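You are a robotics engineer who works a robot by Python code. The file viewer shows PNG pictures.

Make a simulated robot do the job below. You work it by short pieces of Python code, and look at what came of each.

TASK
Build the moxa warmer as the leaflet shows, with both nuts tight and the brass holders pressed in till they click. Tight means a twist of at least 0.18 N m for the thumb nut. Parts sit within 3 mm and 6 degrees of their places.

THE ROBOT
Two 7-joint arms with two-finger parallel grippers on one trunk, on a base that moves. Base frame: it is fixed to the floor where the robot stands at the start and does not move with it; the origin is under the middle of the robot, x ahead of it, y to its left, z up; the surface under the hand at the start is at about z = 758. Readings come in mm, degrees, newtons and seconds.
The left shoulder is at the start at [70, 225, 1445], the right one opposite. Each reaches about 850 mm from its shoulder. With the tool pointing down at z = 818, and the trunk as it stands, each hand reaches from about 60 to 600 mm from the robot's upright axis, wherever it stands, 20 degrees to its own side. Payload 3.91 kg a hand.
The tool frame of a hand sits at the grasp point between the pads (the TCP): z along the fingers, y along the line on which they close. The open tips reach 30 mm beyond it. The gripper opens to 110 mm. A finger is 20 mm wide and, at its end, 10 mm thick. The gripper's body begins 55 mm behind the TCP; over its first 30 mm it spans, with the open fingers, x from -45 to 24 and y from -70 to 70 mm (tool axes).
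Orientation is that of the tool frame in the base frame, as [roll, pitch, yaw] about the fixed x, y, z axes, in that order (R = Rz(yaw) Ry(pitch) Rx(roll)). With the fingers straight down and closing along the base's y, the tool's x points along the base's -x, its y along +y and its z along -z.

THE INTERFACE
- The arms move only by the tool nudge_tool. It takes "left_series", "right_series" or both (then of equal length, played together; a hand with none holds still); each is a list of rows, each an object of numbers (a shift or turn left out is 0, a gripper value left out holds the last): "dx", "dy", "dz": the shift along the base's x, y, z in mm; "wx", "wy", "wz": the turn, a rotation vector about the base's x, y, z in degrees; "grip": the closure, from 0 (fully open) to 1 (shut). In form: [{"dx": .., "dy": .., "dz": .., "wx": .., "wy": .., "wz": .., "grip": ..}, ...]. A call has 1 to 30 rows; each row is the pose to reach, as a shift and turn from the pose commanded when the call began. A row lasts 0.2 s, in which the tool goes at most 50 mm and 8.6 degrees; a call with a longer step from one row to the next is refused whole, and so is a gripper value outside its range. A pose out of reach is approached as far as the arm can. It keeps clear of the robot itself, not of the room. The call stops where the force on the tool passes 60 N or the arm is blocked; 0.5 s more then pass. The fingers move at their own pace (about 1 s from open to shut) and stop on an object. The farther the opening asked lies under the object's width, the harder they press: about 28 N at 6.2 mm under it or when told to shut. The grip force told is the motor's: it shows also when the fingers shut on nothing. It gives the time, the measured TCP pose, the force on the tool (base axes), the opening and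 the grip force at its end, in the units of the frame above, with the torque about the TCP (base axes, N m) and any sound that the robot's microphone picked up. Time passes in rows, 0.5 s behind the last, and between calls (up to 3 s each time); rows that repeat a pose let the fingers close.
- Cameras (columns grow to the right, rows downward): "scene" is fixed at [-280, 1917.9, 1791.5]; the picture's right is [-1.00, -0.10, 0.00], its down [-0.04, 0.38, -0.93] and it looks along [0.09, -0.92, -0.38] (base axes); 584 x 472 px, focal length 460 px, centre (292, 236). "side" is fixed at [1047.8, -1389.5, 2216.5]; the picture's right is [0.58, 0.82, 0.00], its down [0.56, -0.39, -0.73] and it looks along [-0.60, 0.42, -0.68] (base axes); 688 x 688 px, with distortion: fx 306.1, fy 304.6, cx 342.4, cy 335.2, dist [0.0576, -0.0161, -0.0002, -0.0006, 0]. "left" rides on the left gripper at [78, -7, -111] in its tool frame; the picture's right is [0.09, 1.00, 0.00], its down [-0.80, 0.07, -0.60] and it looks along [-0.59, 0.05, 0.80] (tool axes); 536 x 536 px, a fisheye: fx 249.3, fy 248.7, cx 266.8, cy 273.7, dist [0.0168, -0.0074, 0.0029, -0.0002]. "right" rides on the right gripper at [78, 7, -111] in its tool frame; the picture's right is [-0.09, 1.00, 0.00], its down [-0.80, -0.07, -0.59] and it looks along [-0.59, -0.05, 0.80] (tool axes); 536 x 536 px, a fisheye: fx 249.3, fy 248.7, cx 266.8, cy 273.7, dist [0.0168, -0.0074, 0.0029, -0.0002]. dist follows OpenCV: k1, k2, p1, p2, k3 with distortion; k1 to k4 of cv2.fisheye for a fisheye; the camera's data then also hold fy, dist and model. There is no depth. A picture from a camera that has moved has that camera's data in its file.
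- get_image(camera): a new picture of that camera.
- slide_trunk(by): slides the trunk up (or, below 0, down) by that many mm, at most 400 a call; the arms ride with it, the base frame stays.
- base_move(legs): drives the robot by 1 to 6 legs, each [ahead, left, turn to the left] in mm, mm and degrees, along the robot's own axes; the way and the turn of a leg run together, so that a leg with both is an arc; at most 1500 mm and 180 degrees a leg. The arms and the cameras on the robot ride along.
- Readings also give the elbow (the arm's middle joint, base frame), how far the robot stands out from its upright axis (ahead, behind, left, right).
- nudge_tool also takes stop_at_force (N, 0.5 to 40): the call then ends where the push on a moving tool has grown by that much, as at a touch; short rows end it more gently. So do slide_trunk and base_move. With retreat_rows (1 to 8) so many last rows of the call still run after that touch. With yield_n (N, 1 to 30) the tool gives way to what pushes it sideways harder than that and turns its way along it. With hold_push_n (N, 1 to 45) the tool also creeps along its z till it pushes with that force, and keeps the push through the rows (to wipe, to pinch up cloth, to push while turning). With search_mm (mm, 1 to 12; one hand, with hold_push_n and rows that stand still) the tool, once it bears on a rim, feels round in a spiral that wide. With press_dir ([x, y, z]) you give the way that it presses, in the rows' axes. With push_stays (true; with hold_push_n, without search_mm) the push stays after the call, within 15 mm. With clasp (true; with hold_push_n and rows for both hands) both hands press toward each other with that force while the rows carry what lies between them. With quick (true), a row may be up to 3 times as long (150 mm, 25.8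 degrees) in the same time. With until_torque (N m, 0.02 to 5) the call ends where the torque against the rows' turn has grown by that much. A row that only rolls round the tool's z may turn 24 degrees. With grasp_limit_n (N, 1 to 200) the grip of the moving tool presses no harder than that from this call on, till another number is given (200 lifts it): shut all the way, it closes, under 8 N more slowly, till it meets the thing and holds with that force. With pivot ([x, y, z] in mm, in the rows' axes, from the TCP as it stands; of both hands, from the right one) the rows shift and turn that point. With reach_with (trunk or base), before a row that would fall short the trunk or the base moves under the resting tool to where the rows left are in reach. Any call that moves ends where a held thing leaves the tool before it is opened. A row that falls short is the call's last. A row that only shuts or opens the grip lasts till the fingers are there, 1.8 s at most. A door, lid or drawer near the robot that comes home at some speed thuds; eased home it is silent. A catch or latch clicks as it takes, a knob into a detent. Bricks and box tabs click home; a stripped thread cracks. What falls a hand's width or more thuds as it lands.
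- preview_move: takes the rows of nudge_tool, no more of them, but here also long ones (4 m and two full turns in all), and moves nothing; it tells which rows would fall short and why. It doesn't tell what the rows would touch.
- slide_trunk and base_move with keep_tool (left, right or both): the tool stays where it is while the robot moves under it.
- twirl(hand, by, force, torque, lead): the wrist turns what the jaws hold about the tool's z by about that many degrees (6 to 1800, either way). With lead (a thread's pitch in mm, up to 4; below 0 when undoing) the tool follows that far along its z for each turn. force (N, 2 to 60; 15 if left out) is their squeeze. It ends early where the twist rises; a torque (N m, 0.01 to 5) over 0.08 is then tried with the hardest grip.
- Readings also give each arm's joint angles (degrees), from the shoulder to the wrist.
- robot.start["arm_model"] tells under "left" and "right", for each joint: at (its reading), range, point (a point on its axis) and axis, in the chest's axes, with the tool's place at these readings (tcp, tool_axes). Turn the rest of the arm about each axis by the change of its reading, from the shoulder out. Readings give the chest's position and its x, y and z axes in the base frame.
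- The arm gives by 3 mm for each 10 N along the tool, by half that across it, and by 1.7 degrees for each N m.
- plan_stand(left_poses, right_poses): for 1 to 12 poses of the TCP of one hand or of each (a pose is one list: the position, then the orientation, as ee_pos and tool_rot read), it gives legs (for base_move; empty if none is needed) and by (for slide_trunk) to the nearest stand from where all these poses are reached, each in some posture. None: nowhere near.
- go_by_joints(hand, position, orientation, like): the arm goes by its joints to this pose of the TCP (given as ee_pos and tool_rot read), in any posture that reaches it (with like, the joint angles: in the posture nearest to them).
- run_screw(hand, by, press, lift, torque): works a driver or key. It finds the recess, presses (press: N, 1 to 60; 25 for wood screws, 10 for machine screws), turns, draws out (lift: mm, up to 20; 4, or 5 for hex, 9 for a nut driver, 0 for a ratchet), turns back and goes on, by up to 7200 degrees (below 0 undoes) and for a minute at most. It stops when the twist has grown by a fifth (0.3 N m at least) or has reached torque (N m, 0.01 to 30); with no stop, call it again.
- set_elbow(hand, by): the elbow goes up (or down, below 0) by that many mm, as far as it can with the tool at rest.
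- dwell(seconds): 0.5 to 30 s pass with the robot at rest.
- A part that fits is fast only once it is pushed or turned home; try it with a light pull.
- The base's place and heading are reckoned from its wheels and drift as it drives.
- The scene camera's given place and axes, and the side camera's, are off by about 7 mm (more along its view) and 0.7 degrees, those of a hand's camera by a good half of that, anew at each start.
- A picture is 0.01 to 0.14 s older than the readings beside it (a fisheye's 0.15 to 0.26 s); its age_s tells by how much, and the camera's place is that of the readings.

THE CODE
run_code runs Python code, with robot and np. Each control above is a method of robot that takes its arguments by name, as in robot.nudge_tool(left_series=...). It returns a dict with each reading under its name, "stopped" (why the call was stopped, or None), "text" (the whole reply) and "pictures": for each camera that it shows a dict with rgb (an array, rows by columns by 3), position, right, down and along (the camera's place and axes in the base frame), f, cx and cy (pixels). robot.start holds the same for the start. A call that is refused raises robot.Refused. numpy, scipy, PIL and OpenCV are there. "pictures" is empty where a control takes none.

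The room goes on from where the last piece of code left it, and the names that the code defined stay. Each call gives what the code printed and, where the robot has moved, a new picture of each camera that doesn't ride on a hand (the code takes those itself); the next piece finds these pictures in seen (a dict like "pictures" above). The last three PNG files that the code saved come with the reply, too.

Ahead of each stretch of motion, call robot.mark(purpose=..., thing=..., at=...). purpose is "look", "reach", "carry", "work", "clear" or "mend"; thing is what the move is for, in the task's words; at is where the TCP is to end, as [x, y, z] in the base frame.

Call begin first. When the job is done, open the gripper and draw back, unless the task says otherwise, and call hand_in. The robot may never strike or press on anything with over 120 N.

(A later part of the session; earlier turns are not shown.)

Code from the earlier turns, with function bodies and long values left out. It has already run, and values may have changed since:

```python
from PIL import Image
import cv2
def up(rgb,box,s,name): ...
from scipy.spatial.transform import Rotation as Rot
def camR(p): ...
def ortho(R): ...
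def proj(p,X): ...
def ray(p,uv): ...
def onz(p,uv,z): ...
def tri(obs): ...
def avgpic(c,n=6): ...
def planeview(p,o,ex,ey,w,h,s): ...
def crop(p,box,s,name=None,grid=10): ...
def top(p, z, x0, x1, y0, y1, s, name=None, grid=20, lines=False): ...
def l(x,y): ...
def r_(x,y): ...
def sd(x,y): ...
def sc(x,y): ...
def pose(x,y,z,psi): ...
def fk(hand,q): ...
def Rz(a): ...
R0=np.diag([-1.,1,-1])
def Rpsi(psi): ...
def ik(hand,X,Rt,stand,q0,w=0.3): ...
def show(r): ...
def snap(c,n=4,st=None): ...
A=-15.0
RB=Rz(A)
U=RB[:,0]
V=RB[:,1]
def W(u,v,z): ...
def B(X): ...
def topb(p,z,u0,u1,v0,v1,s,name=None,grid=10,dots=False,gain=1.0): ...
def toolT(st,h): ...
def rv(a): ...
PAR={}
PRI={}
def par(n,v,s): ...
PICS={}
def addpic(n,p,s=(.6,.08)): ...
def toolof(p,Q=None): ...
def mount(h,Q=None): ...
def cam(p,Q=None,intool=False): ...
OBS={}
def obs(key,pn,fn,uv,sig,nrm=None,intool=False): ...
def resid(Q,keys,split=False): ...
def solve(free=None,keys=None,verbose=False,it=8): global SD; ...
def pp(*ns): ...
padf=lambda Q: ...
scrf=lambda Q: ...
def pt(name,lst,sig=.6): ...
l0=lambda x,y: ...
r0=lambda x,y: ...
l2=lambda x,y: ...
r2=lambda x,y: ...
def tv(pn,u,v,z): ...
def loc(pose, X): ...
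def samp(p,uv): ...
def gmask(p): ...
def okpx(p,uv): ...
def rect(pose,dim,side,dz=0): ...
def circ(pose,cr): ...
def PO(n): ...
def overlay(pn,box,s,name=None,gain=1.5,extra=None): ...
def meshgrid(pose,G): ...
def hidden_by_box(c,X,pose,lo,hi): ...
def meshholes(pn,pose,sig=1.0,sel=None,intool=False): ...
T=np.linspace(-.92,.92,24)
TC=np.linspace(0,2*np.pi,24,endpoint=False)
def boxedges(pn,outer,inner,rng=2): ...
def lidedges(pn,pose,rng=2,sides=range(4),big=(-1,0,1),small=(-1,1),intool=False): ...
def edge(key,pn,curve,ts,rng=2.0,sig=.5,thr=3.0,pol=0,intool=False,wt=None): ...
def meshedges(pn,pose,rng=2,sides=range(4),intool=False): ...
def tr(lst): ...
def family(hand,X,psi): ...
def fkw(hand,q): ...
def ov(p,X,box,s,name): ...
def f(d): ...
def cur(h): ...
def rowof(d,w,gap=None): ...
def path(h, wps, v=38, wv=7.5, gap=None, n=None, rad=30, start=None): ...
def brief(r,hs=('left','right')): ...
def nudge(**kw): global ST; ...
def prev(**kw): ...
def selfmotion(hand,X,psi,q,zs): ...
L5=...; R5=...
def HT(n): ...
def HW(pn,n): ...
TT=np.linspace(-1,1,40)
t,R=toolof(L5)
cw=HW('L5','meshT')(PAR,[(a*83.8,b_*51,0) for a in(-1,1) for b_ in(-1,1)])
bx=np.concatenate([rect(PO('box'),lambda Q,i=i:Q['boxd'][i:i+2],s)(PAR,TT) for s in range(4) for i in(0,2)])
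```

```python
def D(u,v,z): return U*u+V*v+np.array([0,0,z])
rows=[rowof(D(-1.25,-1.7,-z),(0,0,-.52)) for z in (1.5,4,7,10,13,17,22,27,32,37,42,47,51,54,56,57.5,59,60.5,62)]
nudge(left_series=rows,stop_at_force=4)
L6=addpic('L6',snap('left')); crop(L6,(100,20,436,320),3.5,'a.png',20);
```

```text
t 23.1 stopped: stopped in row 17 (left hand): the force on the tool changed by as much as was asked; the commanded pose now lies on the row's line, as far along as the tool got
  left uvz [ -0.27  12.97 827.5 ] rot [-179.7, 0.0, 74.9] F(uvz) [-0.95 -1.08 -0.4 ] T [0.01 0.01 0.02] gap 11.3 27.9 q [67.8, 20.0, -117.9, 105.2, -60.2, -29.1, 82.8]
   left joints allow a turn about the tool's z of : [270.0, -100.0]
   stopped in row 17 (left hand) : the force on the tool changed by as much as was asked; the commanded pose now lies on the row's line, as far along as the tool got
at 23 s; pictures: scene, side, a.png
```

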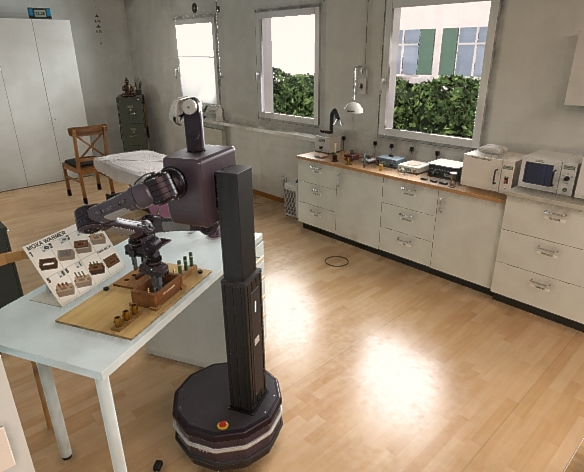

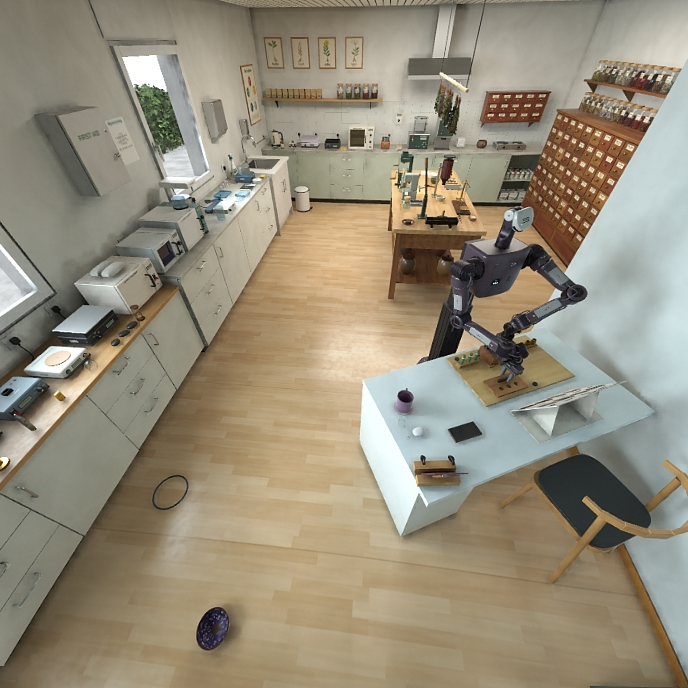

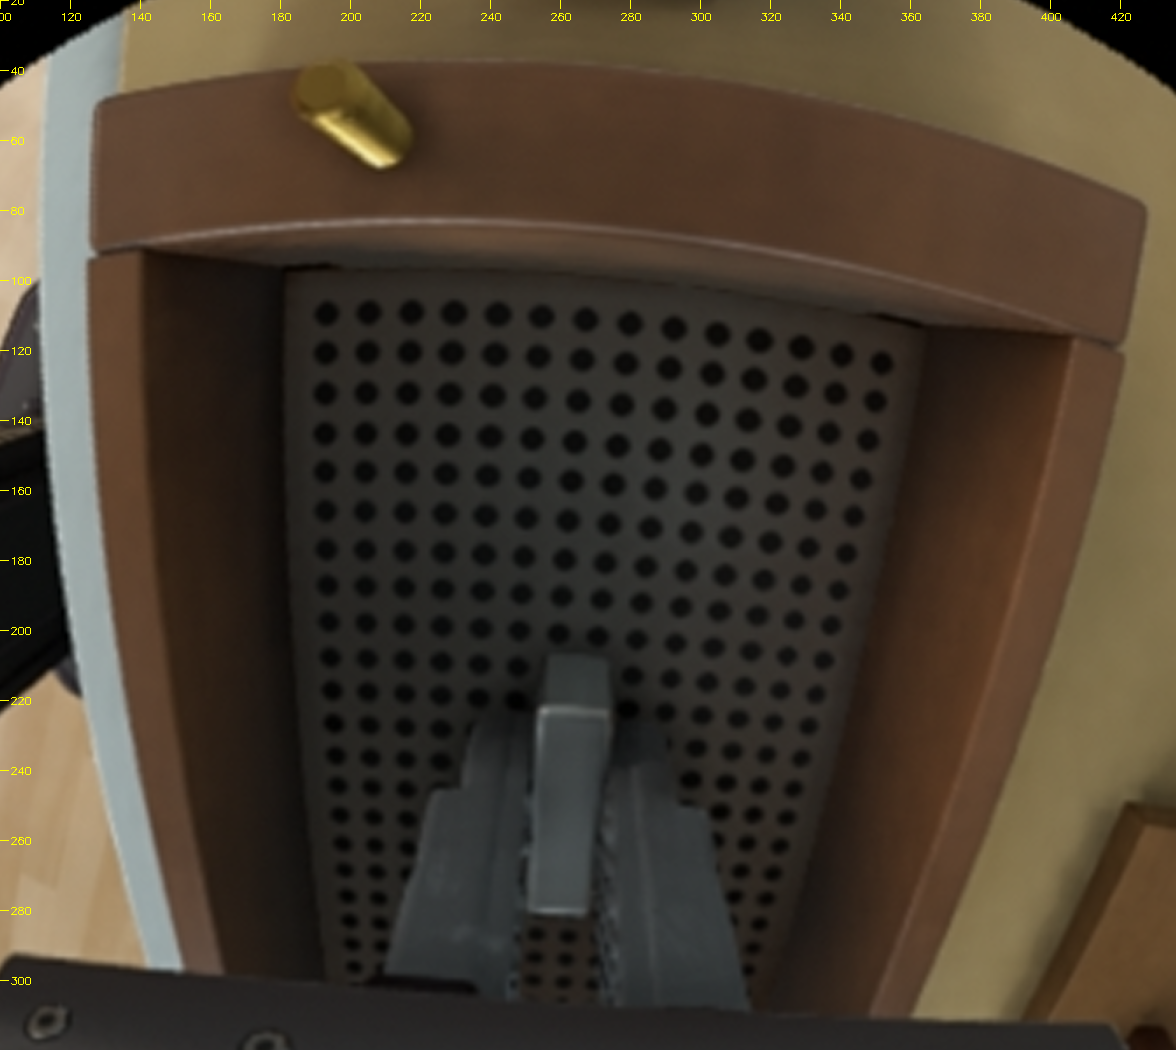

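```python
boxedges('L6',[0,1,3],[0,1,3],rng=3); solve(['d_L6'],[k for k in OBS if k[1]=='L6']); boxedges('L6',[0,1,3],[0,1,3],rng=2)
par('hand',[-19.5,0,19,6.5,39],3)
hp=lambda pose:(lambda Q,X:pose(Q,np.asarray(X,float)+Q['hand'][:3]))
for i in range(2):
    for pn,ss in dict(R4=[0,1,3],R5=[0,1,3],R2=[1,2,3],R3=[1,2,3],L2=[1,2]).items():
        for s in ss: edge(f'ha{s}',pn,rect(hp(PO('lid')),lambda Q:Q['hand'][3:],s),T if s<2 else T[3:-3:3],3,1.0)
    solve()
pp('hand','lid','lidd','box','boxd','d_L6'); print('mesh top z',B(toolof(L6)[0])-[0,0,31.7])
hc=loc(PAR['lid'],PAR['hand'][:3]); print(B(hc))
X0,Rc=cur('left'); XL=W(70,225,892)
lr=[rowof((0,0,0),(0,0,0),44)]+path('left',[(X0+[0,0,92],None),(W(50,165,912),A-47),(XL,A-30)],rad=28,wv=8.2)
if prev(left_series=lr):
    robot.mark(purpose='clear',thing='mesh',at=XL.tolist())
    nudge(left_series=lr)
    L7=addpic('L7',snap('left')); R7=addpic('R7',snap('right')); crop(L7,(0,0,536,340),2.2,'a.png',20)
    lidedges('R7',PO('lid'),rng=3,small=(-1,),big=(-1,0),sides=[0,1,2]); solve(['d_R7'],[k for k in OBS if k[1]=='R7']); pp('d_R7')
    overlay('R7',(0,0,536,340),2.2,'b.png',1.2)
```

```text
hand [-21.17   0.88  20.16   5.65  38.66] +- [0.17 0.24 0.41 0.08 0.28]
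lid [200.25 -99.59 782.73   0.03] +- [0.48 0.42 1.61 0.09]
lidd [ 59.42 105.21 -24.95  94.86  21.87  51.75  11.74   3.06] +- [0.19 0.23 0.18 0.21 0.16 0.13 0.06 0.09]
box [ -0.5   15.12 840.36   0.02] +- [0.38 0.34 1.58 0.08]
boxd [ 59.35 103.9   51.95  84.95] +- [0.12 0.19 0.1  0.15]
d_L6 [ 1.02  0.78 -1.16  0.09  0.03  0.09] +- [0.41 0.41 0.39 0.11 0.11 0.08]
mesh top z [  0.52  13.99 794.64]
[179.08 -98.72 802.89]
preview: every row is in reach
t 26.8 stopped: None
  left uvz [ 68.09 226.54 892.9 ] rot [179.7, 0.1, 134.9] F(uvz) [ 0.9   0.14 -0.3 ] T [ 0.01  0.   -0.02] gap 44.2 0.1 q [75.9, 63.6, -111.0, 115.1, -61.1, -20.0, 107.6]
   left joints allow a turn about the tool's z of : [290.0, -60.0]
d_R7 [-0.45 -0.36  0.21 -0.02  0.03 -0.  ] +- [0.2  0.17 0.34 0.12 0.12 0.09]
at 27 s; pictures: scene, side, a.png, b.png
```

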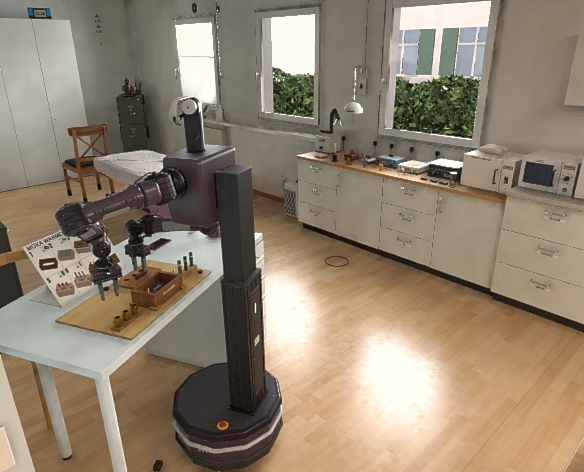

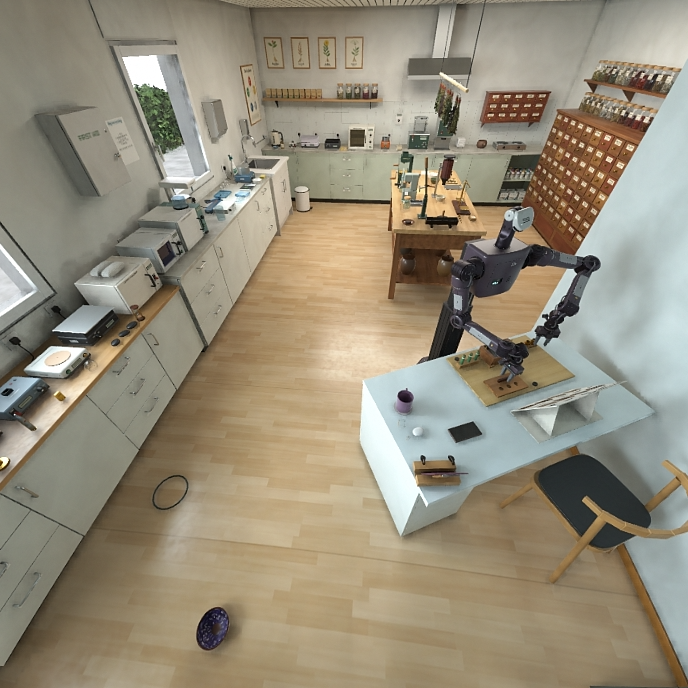

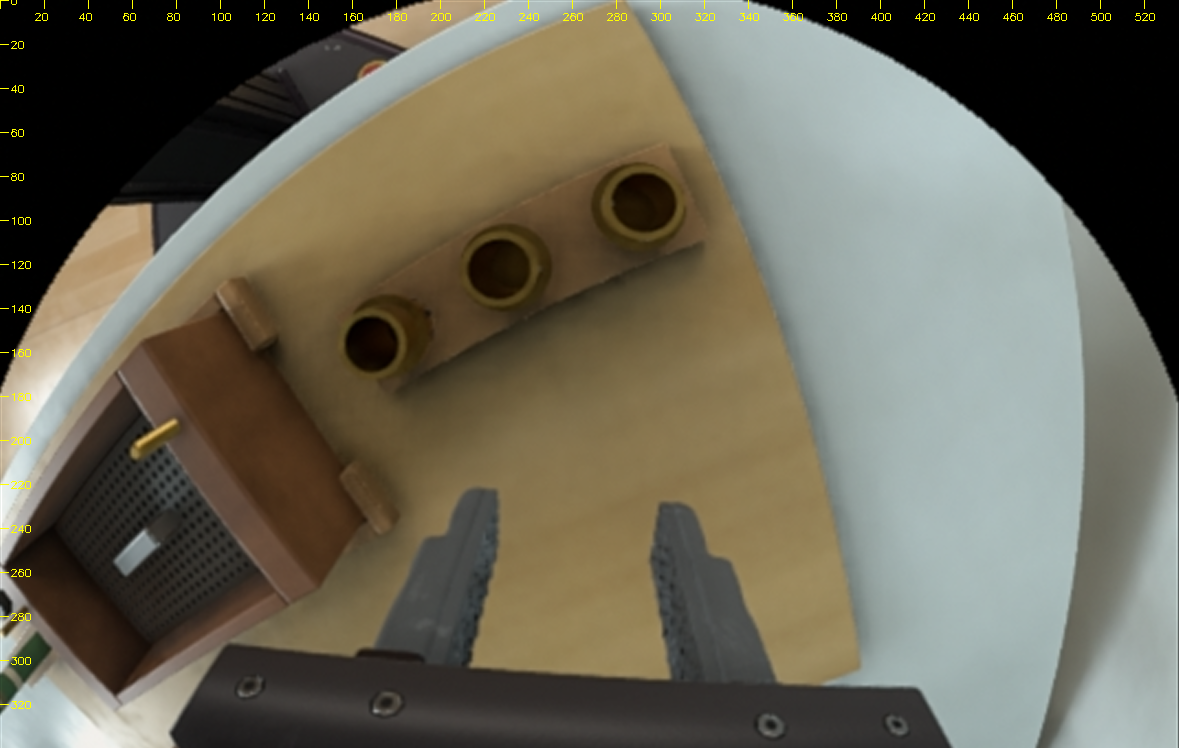

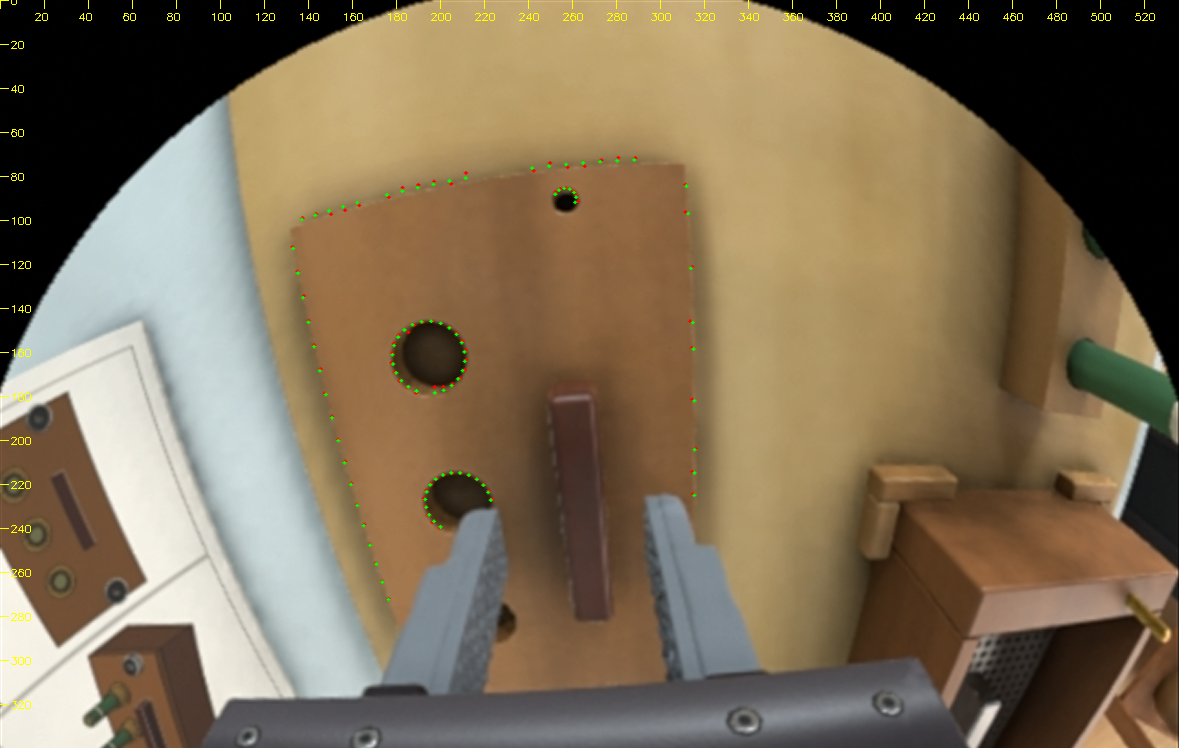

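```python
def edge(key,pn,curve,ts,rng=2.0,sig=.5,thr=3.0,pol=0,intool=False,wt=None,mask=True):
    p=PICS[pn]; c=cam(p,intool=intool); ts=np.asarray(ts,float)
    a=proj(c,curve(PAR,ts)); tg=proj(c,curve(PAR,ts+1e-3))-a; tg/=np.linalg.norm(tg,axis=1)[:,None]; n=np.c_[tg[:,1],-tg[:,0]]
    s=np.arange(-rng,rng+.01,.1); uv=a[:,None]+s[None,:,None]*n[:,None]
    v=samp(p,np.stack([uv+.5*n[:,None],uv-.5*n[:,None]])); d=v[0]-v[1]
    if wt is None and pol==0: g=np.linalg.norm(d,axis=-1)/1.732
    else:
        if isinstance(wt,str): q=200*v[...,1]/(v[...,0]+2); g=q[0]-q[1]
        else: g=d.mean(-1) if wt is None else d@np.array(wt,float)
        g=np.abs(g) if pol==0 else pol*g
    k=g.argmax(1); ok=(k>0)&(k<len(s)-1)&(g.max(1)>thr)
    if mask: ok&=okpx(p,a)
    OBS.pop((key,pn),None)
    if ok.sum()<3: return 0
    t2=ts[ok]; obs(key,pn,lambda Q:curve(Q,t2),(a+s[k][:,None]*n)[ok],sig,n[ok],intool); return ok.sum()
def lidedges(pn,pose,rng=2,sides=range(4),big=(-1,0,1),small=(-1,1),intool=False,wt='rg'):
    for s in sides: edge(f'le{s}',pn,rect(pose,lambda Q:Q['lidd'][:2],s),T,rng,1.2,intool=intool,wt=wt)
    for s in small: edge(f'ls{s}',pn,circ(pose,lambda Q,s=s:(Q['lidd'][2],s*Q['lidd'][3],0,Q['lidd'][7])),TC,rng,.7,pol=-1,intool=intool)
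    for s in big: edge(f'lb{s}',pn,circ(pose,lambda Q,s=s:(Q['lidd'][4],s*Q['lidd'][5],0,Q['lidd'][6])),TC,min(rng,1.5),.8,pol=-1,intool=intool)
def sil(pn,pose,cr,side,intool=False):
    # outline of an upright cylinder; cr: u,v,z0,z1,r
    def f(Q,t):
        u,v,z0,z1,r=cr(Q); X=pose(Q,np.c_[u+0*t,v+0*t,z0+(z1-z0)*t]); ax=np.diff(pose(Q,np.array([[0,0,0],[0,0,1.]])),axis=0)[0]
        d=cam(PICS[pn],Q,intool)['position']-X[0]; d=d-ax*(d@ax); Ld=np.linalg.norm(d); d/=Ld; k=min(r/Ld,.99)
        return X+r*(k*d+side*np.sqrt(1-k*k)*np.cross(ax,d))
    return f
def farside(pn,pose,u,v,half=80,n=12,near=False,intool=False):
    o=pose(PAR,np.array([[u,v,0.],[u+1,v,0],[u,v+1,0]])); d=o[0]-cam(PICS[pn],intool=intool)['position']
    a=np.arctan2(d@(o[2]-o[0]),d@(o[1]-o[0]))+(np.pi if near else 0); return a+np.radians(np.linspace(-half,half,n))
par('stud',[-25,-94.6,-25,94.6,24,2.5],[3,3,3,3,3,1])
def studedges(pn,i,rng=2,z0=0,base=True):
    cr=lambda Q:(Q['stud'][2*i],Q['stud'][2*i+1],z0,Q['stud'][4],Q['stud'][5])
    for s in(-1,1): edge(f'ss{i}{s}',pn,sil(pn,PO('box'),cr,s),np.linspace(.1,.9,8),rng,.6,wt=(0,1,-1))
    edge(f'st{i}',pn,circ(PO('box'),lambda Q:(Q['stud'][2*i],Q['stud'][2*i+1],Q['stud'][4],Q['stud'][5])),farside(pn,PO('box'),*PAR['stud'][2*i:2*i+2],n=6),rng,.8)
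for it in range(3):
    for pn in ['R1','R2','R3']: lidedges(pn,PO('lid'),1.5,sides=[1,2,3])
    for pn in ['R4','R5','R7']: lidedges(pn,PO('lid'),rng=3 if it==0 else 2,small=(-1,),big=(-1,0),sides=[0,1,2])
    for pn in['L1','L2']: lidedges(pn,PO('lid'),sides=[1,2],small=())
    lidedges('L3',PO('lid'),1.5,sides=[1],small=(1,)); lidedges('L5',PO('lid'),rng=1.5,small=(1,),big=(1,),sides=[1])
    for pn,ss in dict(L5=[0,1,3],L6=[1,3],R2=[0,1,2],R3=[0,1,2],R1=[0,1]).items():
        for s in ss: edge(f'bo{s}',pn,rect(PO('box'),lambda Q:Q['boxd'][:2],s),T if s!=2 else T[7:-7],2,.8,wt='rg')
    boxedges('L7',[0],[0,1,2,3],rng=3 if it==0 else 1.5)
    for s in (0,3): edge(f'bd{s}','L7',rect(PO('board'),lambda Q:Q['boardd'],s),T if s==3 else np.linspace(.4,.98,16),2.5,1.2,thr=15,wt=(-1,0,1))
    for pn,ii in dict(R2=[0,1],R3=[0,1],R4=[0],R5=[0],R7=[0],L5=[1],L6=[1],L7=[1]).items():
        for i in ii: studedges(pn,i,2)
    solve()
pp('stud','lid','lidd','hand','box','boxd','m_left','m_right','d_L7','d_R7')
ims=[overlay('R2',(232,52,264,84),12),overlay('R2',(435,70,467,102),12),overlay('R7',(504,262,536,294),12),overlay('L5',(212,62,244,94),12),overlay('L6',(182,35,220.4,73.4),10),overlay('L7',(54,183,86,215),12)]
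ims=[cv2.resize(i,(384,384)) for i in ims]
Image.fromarray(np.vstack([np.hstack(ims[:3]),np.hstack(ims[3:])])).save('a.png'); overlay('R7',(120,60,340,300),4,'b.png');
```

```text
stud [-24.14 -95.33 -24.91  94.53  23.76   3.04] +- [0.24 0.17 0.12 0.19 0.25 0.03]
lid [200.56 -99.12 782.47  -0.05] +- [0.42 0.38 1.59 0.08]
lidd [ 59.79 104.33 -25.21  94.69  21.74  51.92  11.94   3.3 ] +- [0.15 0.2  0.13 0.17 0.12 0.12 0.05 0.05]
hand [-21.42   0.65  20.18   5.67  38.62] +- [0.14 0.23 0.4  0.08 0.27]
box [ -0.47  15.31 840.44   0.1 ] +- [0.35 0.32 1.57 0.08]
boxd [ 59.22 103.62  51.94  84.97] +- [0.11 0.17 0.09 0.13]
m_left [-3.75  2.73 -0.16 -0.2   0.28 -0.04] +- [0.31 0.14 1.53 0.05 0.07 0.07]
m_right [-2.23  2.31  1.01 -0.41  0.13 -0.22] +- [0.31 0.24 1.53 0.06 0.07 0.07]
d_L7 [-0.32 -0.38 -0.68  0.21 -0.06 -0.22] +- [0.42 0.48 0.42 0.08 0.1  0.08]
d_R7 [-0.46 -0.38  0.34 -0.12 -0.   -0.06] +- [0.39 0.48 0.4  0.11 0.09 0.06]
at 27 s; pictures: a.png, b.png
```

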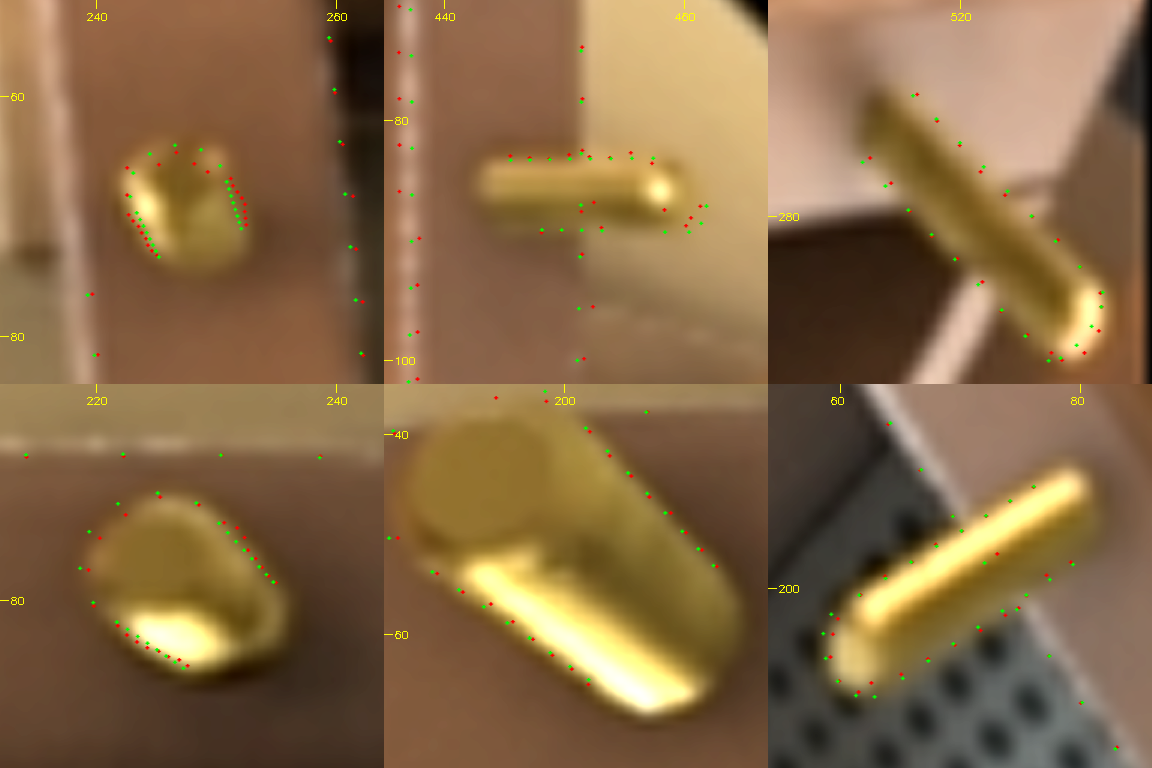

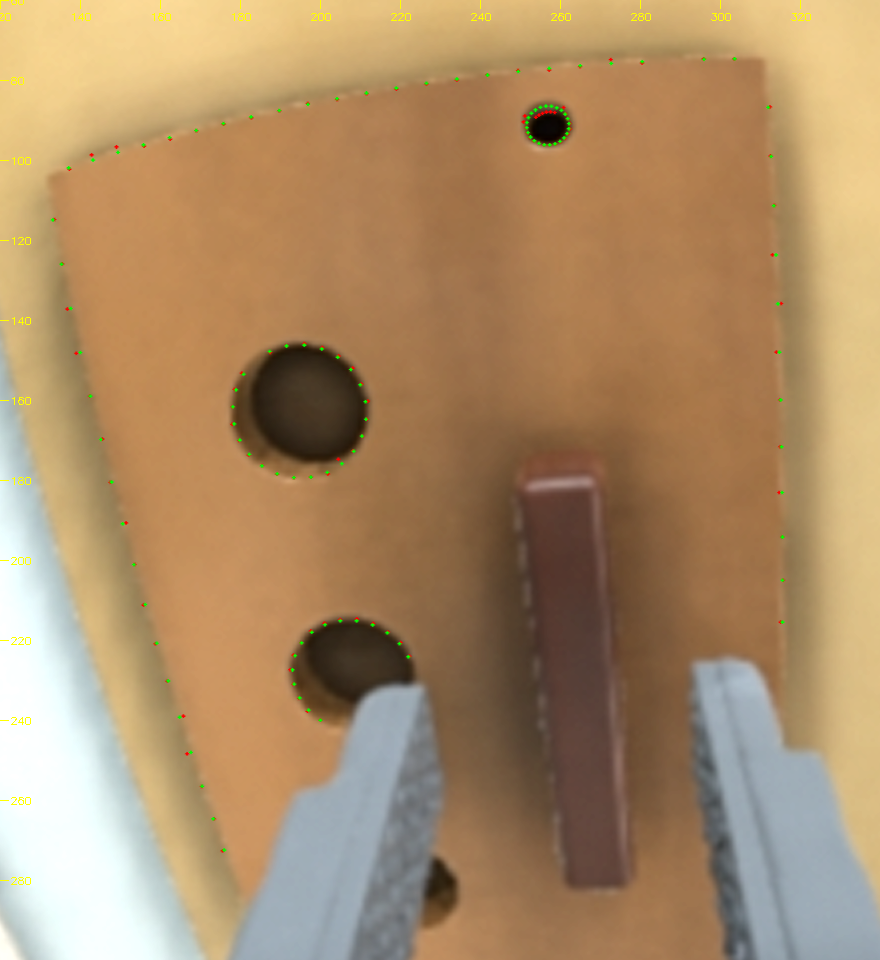

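```python
hc=B(loc(PAR['lid'],[PAR['hand'][0],0,0])); print(hc)
robot.mark(purpose='reach',thing='lid',at=W(hc[0],hc[1],812.5).tolist())
rr=path('right',[(W(hc[0],hc[1],818),A+90)],v=15)
ok=prev(right_series=path('right',[(W(hc[0],hc[1],813),A+90),(W(hc[0],hc[1],925),None),(W(-21,15,925),None),(W(-21,15,883),None)]))
nudge(right_series=rr)
ST=robot.set_elbow(hand='right',by=160); brief(ST,['right']); print(ST['right_elbow'])
R8=addpic('R8',snap('right')); overlay('R8',(0,0,536,340),2.2,'a.png',1.2,extra=np.concatenate([rect(PO('lid'),lambda Q:Q['lidd'][:2],s)(PAR,TT) for s in range(4)]));
```

```text
[179.13 -99.1  782.47]
preview: every row is in reach
t 28.0 stopped: None
  right uvz [178.77 -99.21 818.  ] rot [-179.9, -0.1, -105.1] F(uvz) [ 0.16 -0.58  0.5 ] T [-0.02  0.    0.01] gap 39.9 0.0 q [11.4, -1.6, -18.5, 76.5, -39.6, -86.9, -32.1]
   right joints allow a turn about the tool's z of : [170.0, -250.0]
t 30.8 stopped: None
  right uvz [178.74 -99.12 817.9 ] rot [-179.9, 0.0, -105.1] F(uvz) [-0.08  0.29  0.2 ] T [-0.04  0.01  0.04] gap 39.9 0.1 q [64.3, 15.7, -100.9, 70.3, -64.4, -17.5, 53.0]
[462.4, -169.2, 1204.1]
at 31 s; pictures: scene, side, a.png
```

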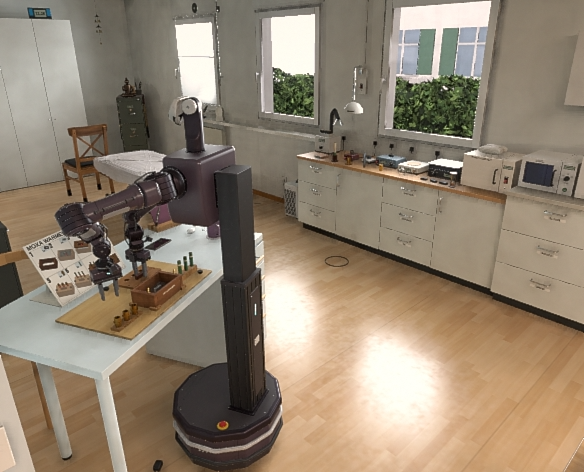

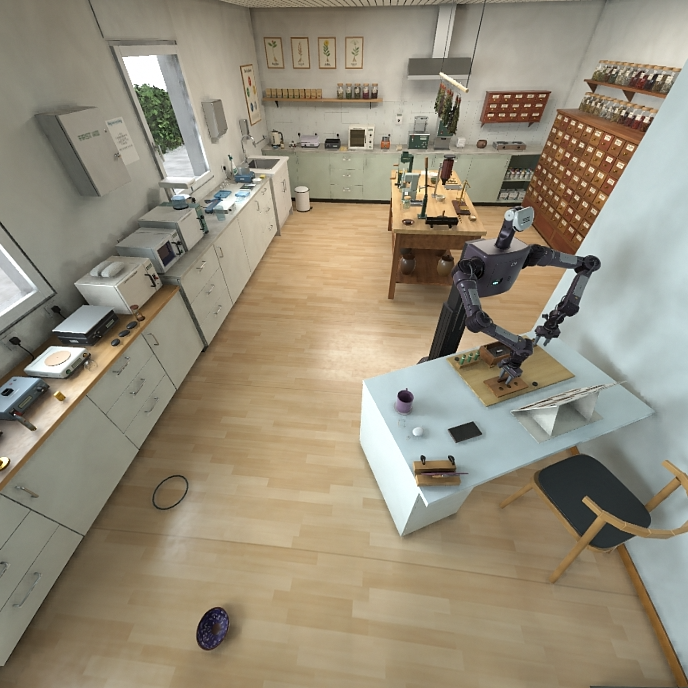

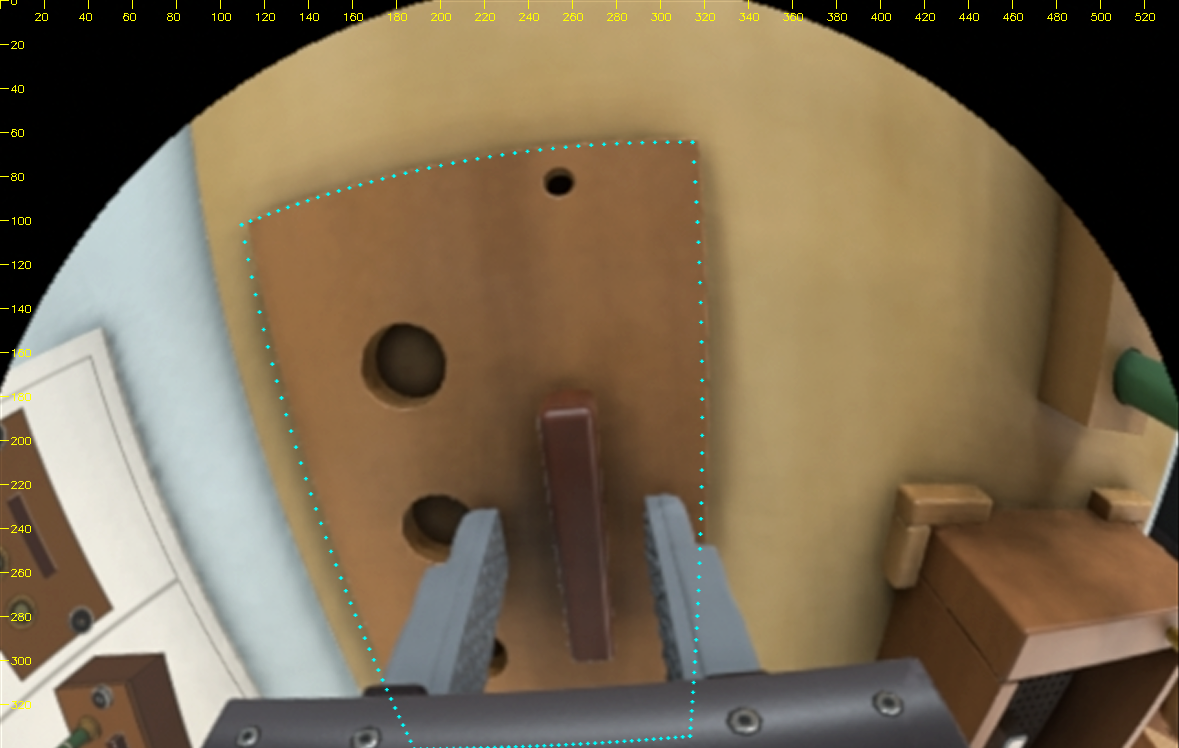

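```python
def lsolve(pns,free=(),verbose=False):
    pns=[pns] if isinstance(pns,str) else pns
    solve(['d_'+p for p in pns]+list(free),[k for k in OBS if k[1] in pns],verbose)
for g in(3,2): lidedges('R8',PO('lid'),rng=g,small=(-1,),big=(-1,0),sides=[0,1,2]); lsolve('R8')
pp('d_R8'); b=PAR['box']; G=W(hc[0],hc[1],812.5); XT=W(b[0]-24.5+3.8,b[1]-.4,913)
X0,Rc=cur('right'); w=Rot.from_matrix(Rpsi(A+90)@Rc.T).as_rotvec(degrees=True); print(G-X0,w)
def chain(first_d,first_w,rows):
    out=[]
    for r in rows:
        q=dict(r); ww=Rot.from_matrix(rv([r['wx'],r['wy'],r['wz']])@rv(first_w)).as_rotvec(degrees=True)
        q.update(rowof(np.array([r['dx'],r['dy'],r['dz']])+first_d,ww)); out.append(q)
    return out
rows=[rowof(G-X0,w,30),rowof(G-X0,w,0)]+chain(G-X0,w,path('right',[(G+[0,0,115],None),(XT+[0,0,14],A+90.2),(XT,None)],v=32,rad=30,start=(G,Rpsi(A+90))))
if prev(right_series=rows):
    robot.mark(purpose='carry',thing='lid',at=(XT-[0,0,30]).tolist())
    nudge(right_series=rows)
    L9=addpic('L9',snap('left')); R9=addpic('R9',snap('right')); crop(L9,(0,100,240,340),4,'a.png',20); crop(R9,(0,0,536,340),2.2,'b.png',20)
```

```text
d_R8 [ 1.59  0.1   0.33  0.   -0.04 -0.07] +- [0.16 0.11 0.25 0.11 0.12 0.08]
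[-1.2  -0.19 -5.73] [0.02 0.14 0.17]
preview: every row is in reach
t 34.5 stopped: None
  right uvz [-22.1   14.47 913.7 ] rot [179.6, 0.2, -104.7] F(uvz) [-0.42 -0.73 -1.7 ] T [0.   0.02 0.  ] gap 13.8 28.0 q [80.8, -2.7, -114.1, 106.1, -69.3, -15.3, 107.4]
   right joints allow a turn about the tool's z of : [70.0, -170.0]
at 34 s; pictures: scene, side, a.png, b.png
```

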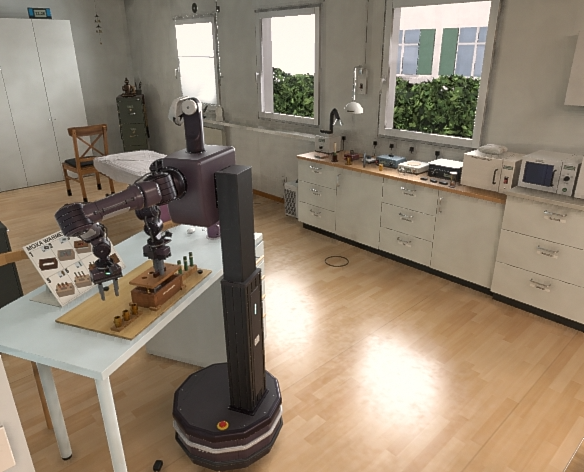

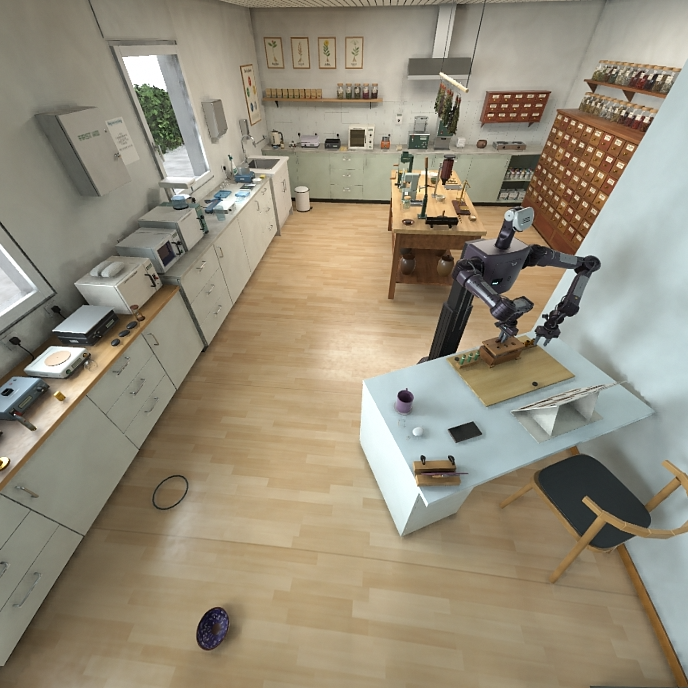

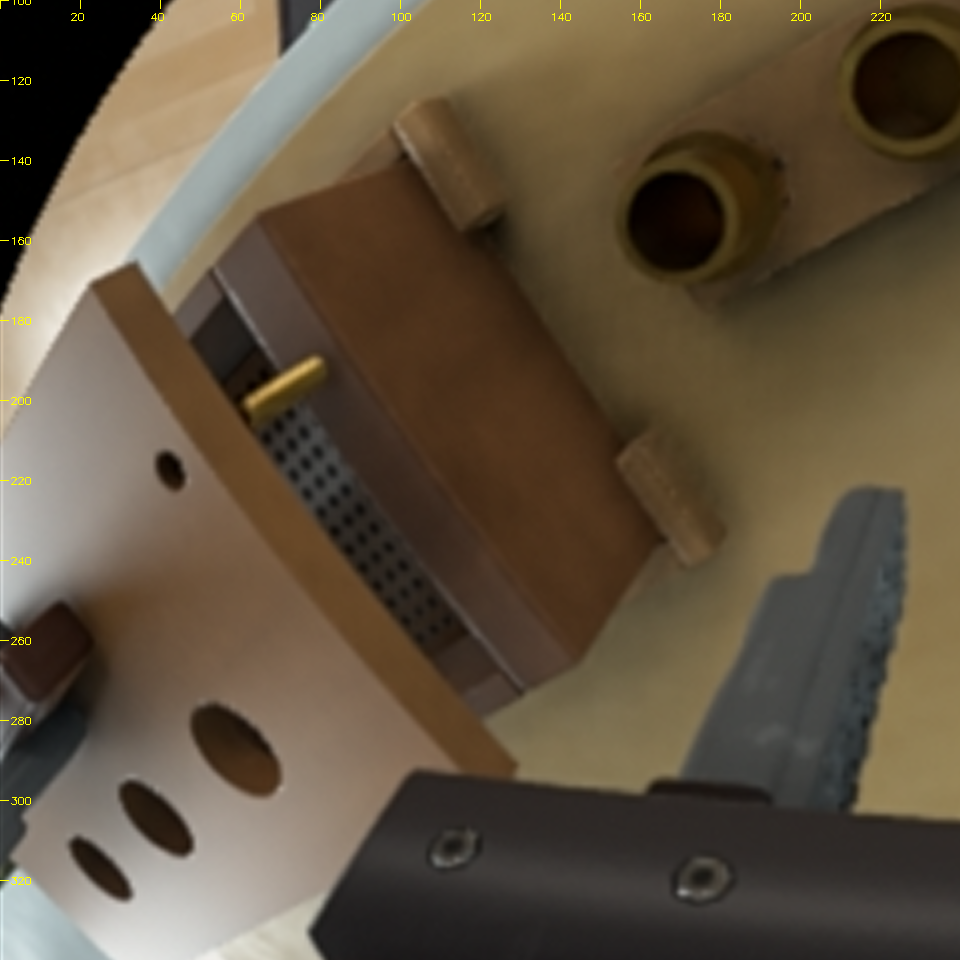

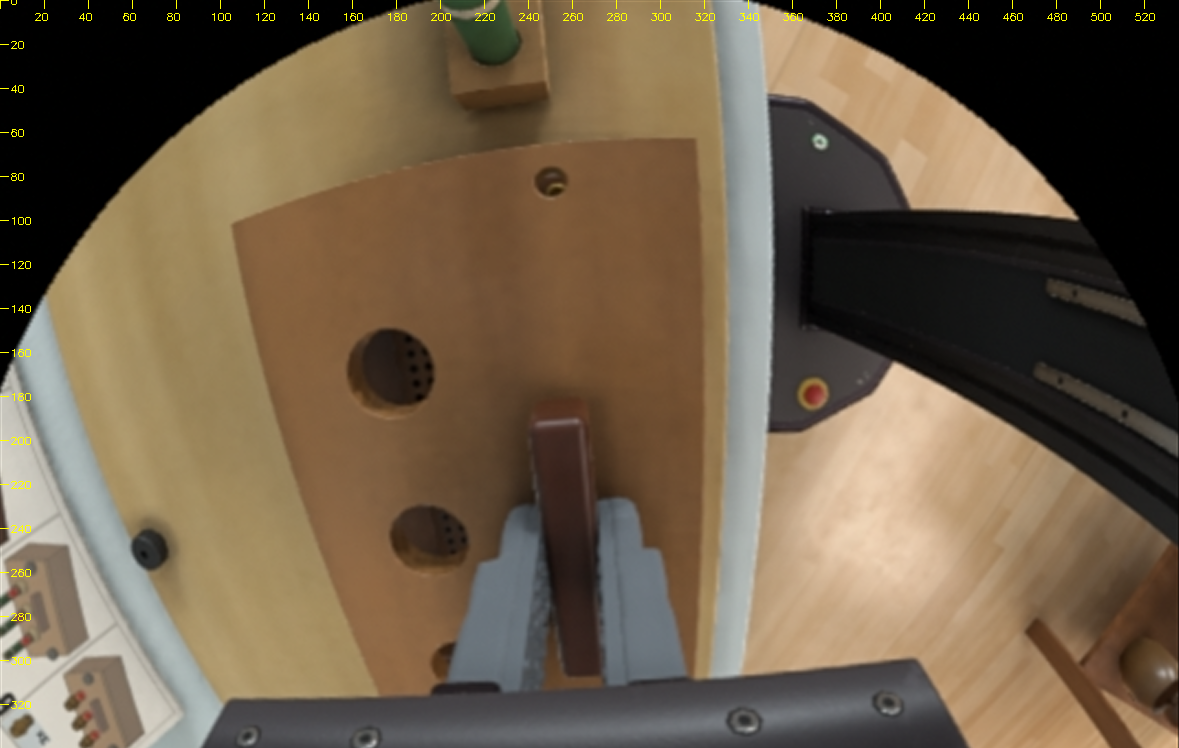

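```python
par('lidT',[0,-21.4,30,0,0,90],[3,3,3,2,2,2]); par('lidth',[12.5],2)
lp=HW('R9','lidT')
obs('tmp','L9',lambda Q:lp(Q,[(Q['lidd'][2],Q['lidd'][3],0)]+[(Q['lidd'][4],s*Q['lidd'][5],0) for s in(1,0,-1)]),[(170/4,100+470/4),(236/4,100+750/4),(156/4,100+818/4),(100/4,100+868/4)],.3)
for it,g in enumerate((3,2,1.5)):
    lidedges('R9',HT('lidT'),rng=g,small=(-1,),big=(-1,0),sides=[0,1,2],intool=True)
    for s in (0,1): edge(f'bd{s}','R9',rect(PO('board'),lambda Q:Q['boardd'],s),T,2.5,1.2,thr=15,wt=(-1,0,1))
    for s in (0,3): edge(f'bd{s}','L9',rect(PO('board'),lambda Q:Q['boardd'],s),T if s==3 else np.linspace(.4,.98,16),2.5,1.2,thr=15,wt=(-1,0,1))
    boxedges('L9',[],[3],rng=g); studedges('L9',1,2); OBS.pop(('st1','L9'),None)
    if it>0:
        OBS.pop(('tmp','L9'),None); lidedges('L9',lp,rng=g,small=(1,),sides=[])
        edge('le0','L9',rect(lp,lambda Q:Q['lidd'][:2],0),T,g,1.2,wt=(-1,0,1))
        edge('le3','L9',rect(lp,lambda Q:Q['lidd'][:2],3),T,g,1.2)
        edge('lu3','L9',lambda Q,t:lp(Q,np.c_[t*Q['lidd'][0],0*t+Q['lidd'][1],0*t-Q['lidth'][0]]),T,g+1,1.2,wt='rg')
    lsolve(['R9','L9'],['lidT','lidth'],verbose=it==2)
pp('lidT','lidth','d_R9','d_L9')
def report(lp):
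    th=PAR['lidth'][0]
    for i,s in enumerate((-1,1)):
        h=B(lp(PAR,[(PAR['lidd'][2],s*PAR['lidd'][3],-th)]))[0]; st=B(loc(PAR['box'],[PAR['stud'][2*i],PAR['stud'][2*i+1],PAR['stud'][4]])); print('hole-stud',h-st)
    print('corners z',B(lp(PAR,[(a*60,b_*104,-th) for a in(-1,1) for b_ in(-1,1)]))[:,2])
report(lp)
ex_=np.r_[circ(PO('box'),lambda Q:(Q['stud'][0],Q['stud'][1],Q['stud'][4],2.7))(PAR,TC),circ(lp,lambda Q:(Q['lidd'][2],-Q['lidd'][3],-Q['lidth'][0],Q['lidd'][7]))(PAR,TC)]
Image.fromarray(np.hstack([overlay('R9',(236,68,266,98),18,gain=2,extra=ex_),np.clip(crop(R9,(236,68,266,98),18)*2.,0,255).astype(np.uint8)])).save('a.png'); overlay('L9',(0,140,160,340),5,'b.png');
```

```text
('le0', 'R9') 16 rms 0.51 mean 0.40
('le1', 'R9') 18 rms 0.45 mean -0.40
('le2', 'R9') 23 rms 0.34 mean -0.20
('ls-1', 'R9') 24 rms 0.97 mean 0.93
('lb-1', 'R9') 21 rms 0.50 mean 0.28
('lb0', 'R9') 21 rms 0.41 mean 0.28
('bd0', 'R9') 14 rms 0.19 mean -0.07
('bd1', 'R9') 10 rms 0.29 mean -0.19
('bd0', 'L9') 15 rms 0.12 mean 0.07
('bd3', 'L9') 24 rms 0.15 mean 0.03
('bi3', 'L9') 16 rms 0.44 mean -0.04
('ss1-1', 'L9') 8 rms 0.39 mean -0.19
('ss11', 'L9') 8 rms 0.24 mean 0.15
('ls1', 'L9') 24 rms 0.44 mean 0.42
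('lb-1', 'L9') 24 rms 0.12 mean -0.05
('lb0', 'L9') 13 rms 0.15 mean 0.11
('le0', 'L9') 4 rms 0.63 mean 0.53
('le3', 'L9') 20 rms 0.16 mean 0.12
('lu3', 'L9') 22 rms 1.10 mean -0.01
lidT [  0.06 -22.37  29.77  -0.29   0.01  90.18] +- [0.08 0.12 0.23 0.24 0.29 0.09]
lidth [13.06] +- [0.32]
d_R9 [ 0.09 -0.27  1.17 -0.02 -0.11  0.08] +- [0.35 0.64 0.44 0.11 0.09 0.09]
d_L9 [-0.05  0.47 -0.11  0.04  0.04  0.02] +- [0.25 0.3  0.3  0.09 0.09 0.07]
hole-stud [-0.28 -0.19  7.29]
hole-stud [ 0.16 -0.67  8.56]
corners z [871.72 873.12 870.72 872.11]
at 34 s; pictures: a.png, b.png
```

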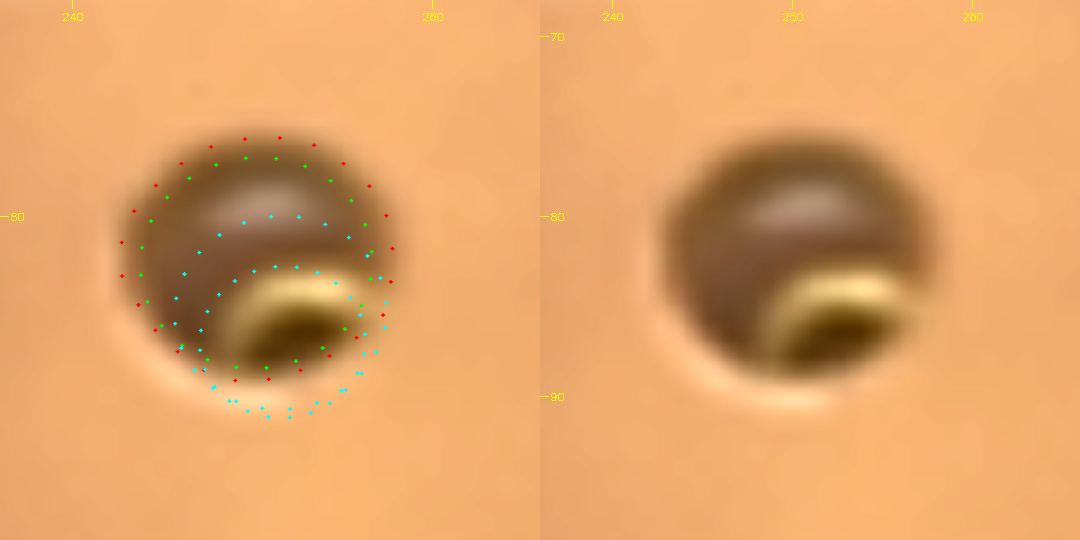

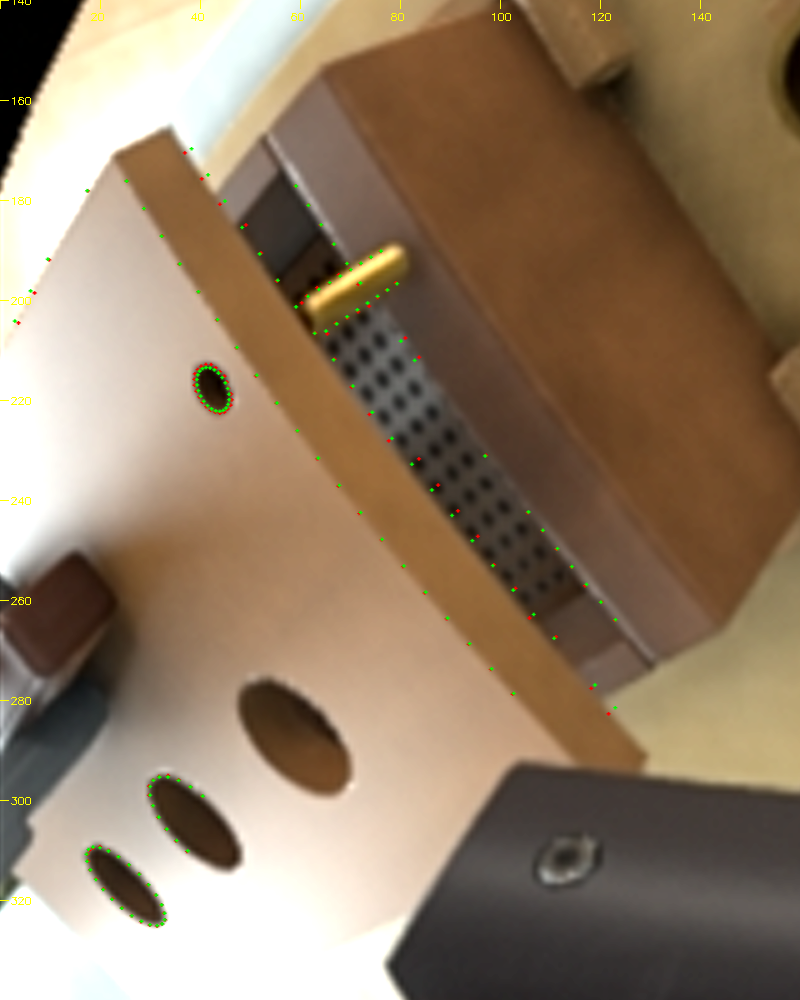

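```python
w=D(-.39,-.48,0)
rows=[rowof(D(-.65,.7,-z),w) for z in (1.5,4,6.5,9,12,16,20,24,27.5,30,31.5,33,34.5,36)]
nudge(right_series=rows,stop_at_force=5)
L10=addpic('L10',snap('left')); R10=addpic('R10',snap('right')); crop(L10,(0,100,240,340),4,'a.png',20); crop(R10,(0,0,536,340),2.2,'b.png',20);
```

```text
t 37.5 stopped: stopped in row 13 (right hand): the force on the tool changed by as much as was asked; the commanded pose now lies on the row's line, as far along as the tool got
  right uvz [-22.78  15.84 882.3 ] rot [-179.9, -0.2, -104.8] F(uvz) [ 0.04 -0.92 -1.6 ] T [-0.01  0.04  0.07] gap 13.8 27.7 q [77.5, -4.0, -117.4, 101.9, -66.6, -18.0, 104.8]
   right joints allow a turn about the tool's z of : [70.0, -140.0]
   stopped in row 13 (right hand) : the force on the tool changed by as much as was asked; the commanded pose now lies on the row's line, as far along as the tool got
at 37 s; pictures: scene, side, a.png, b.png
```

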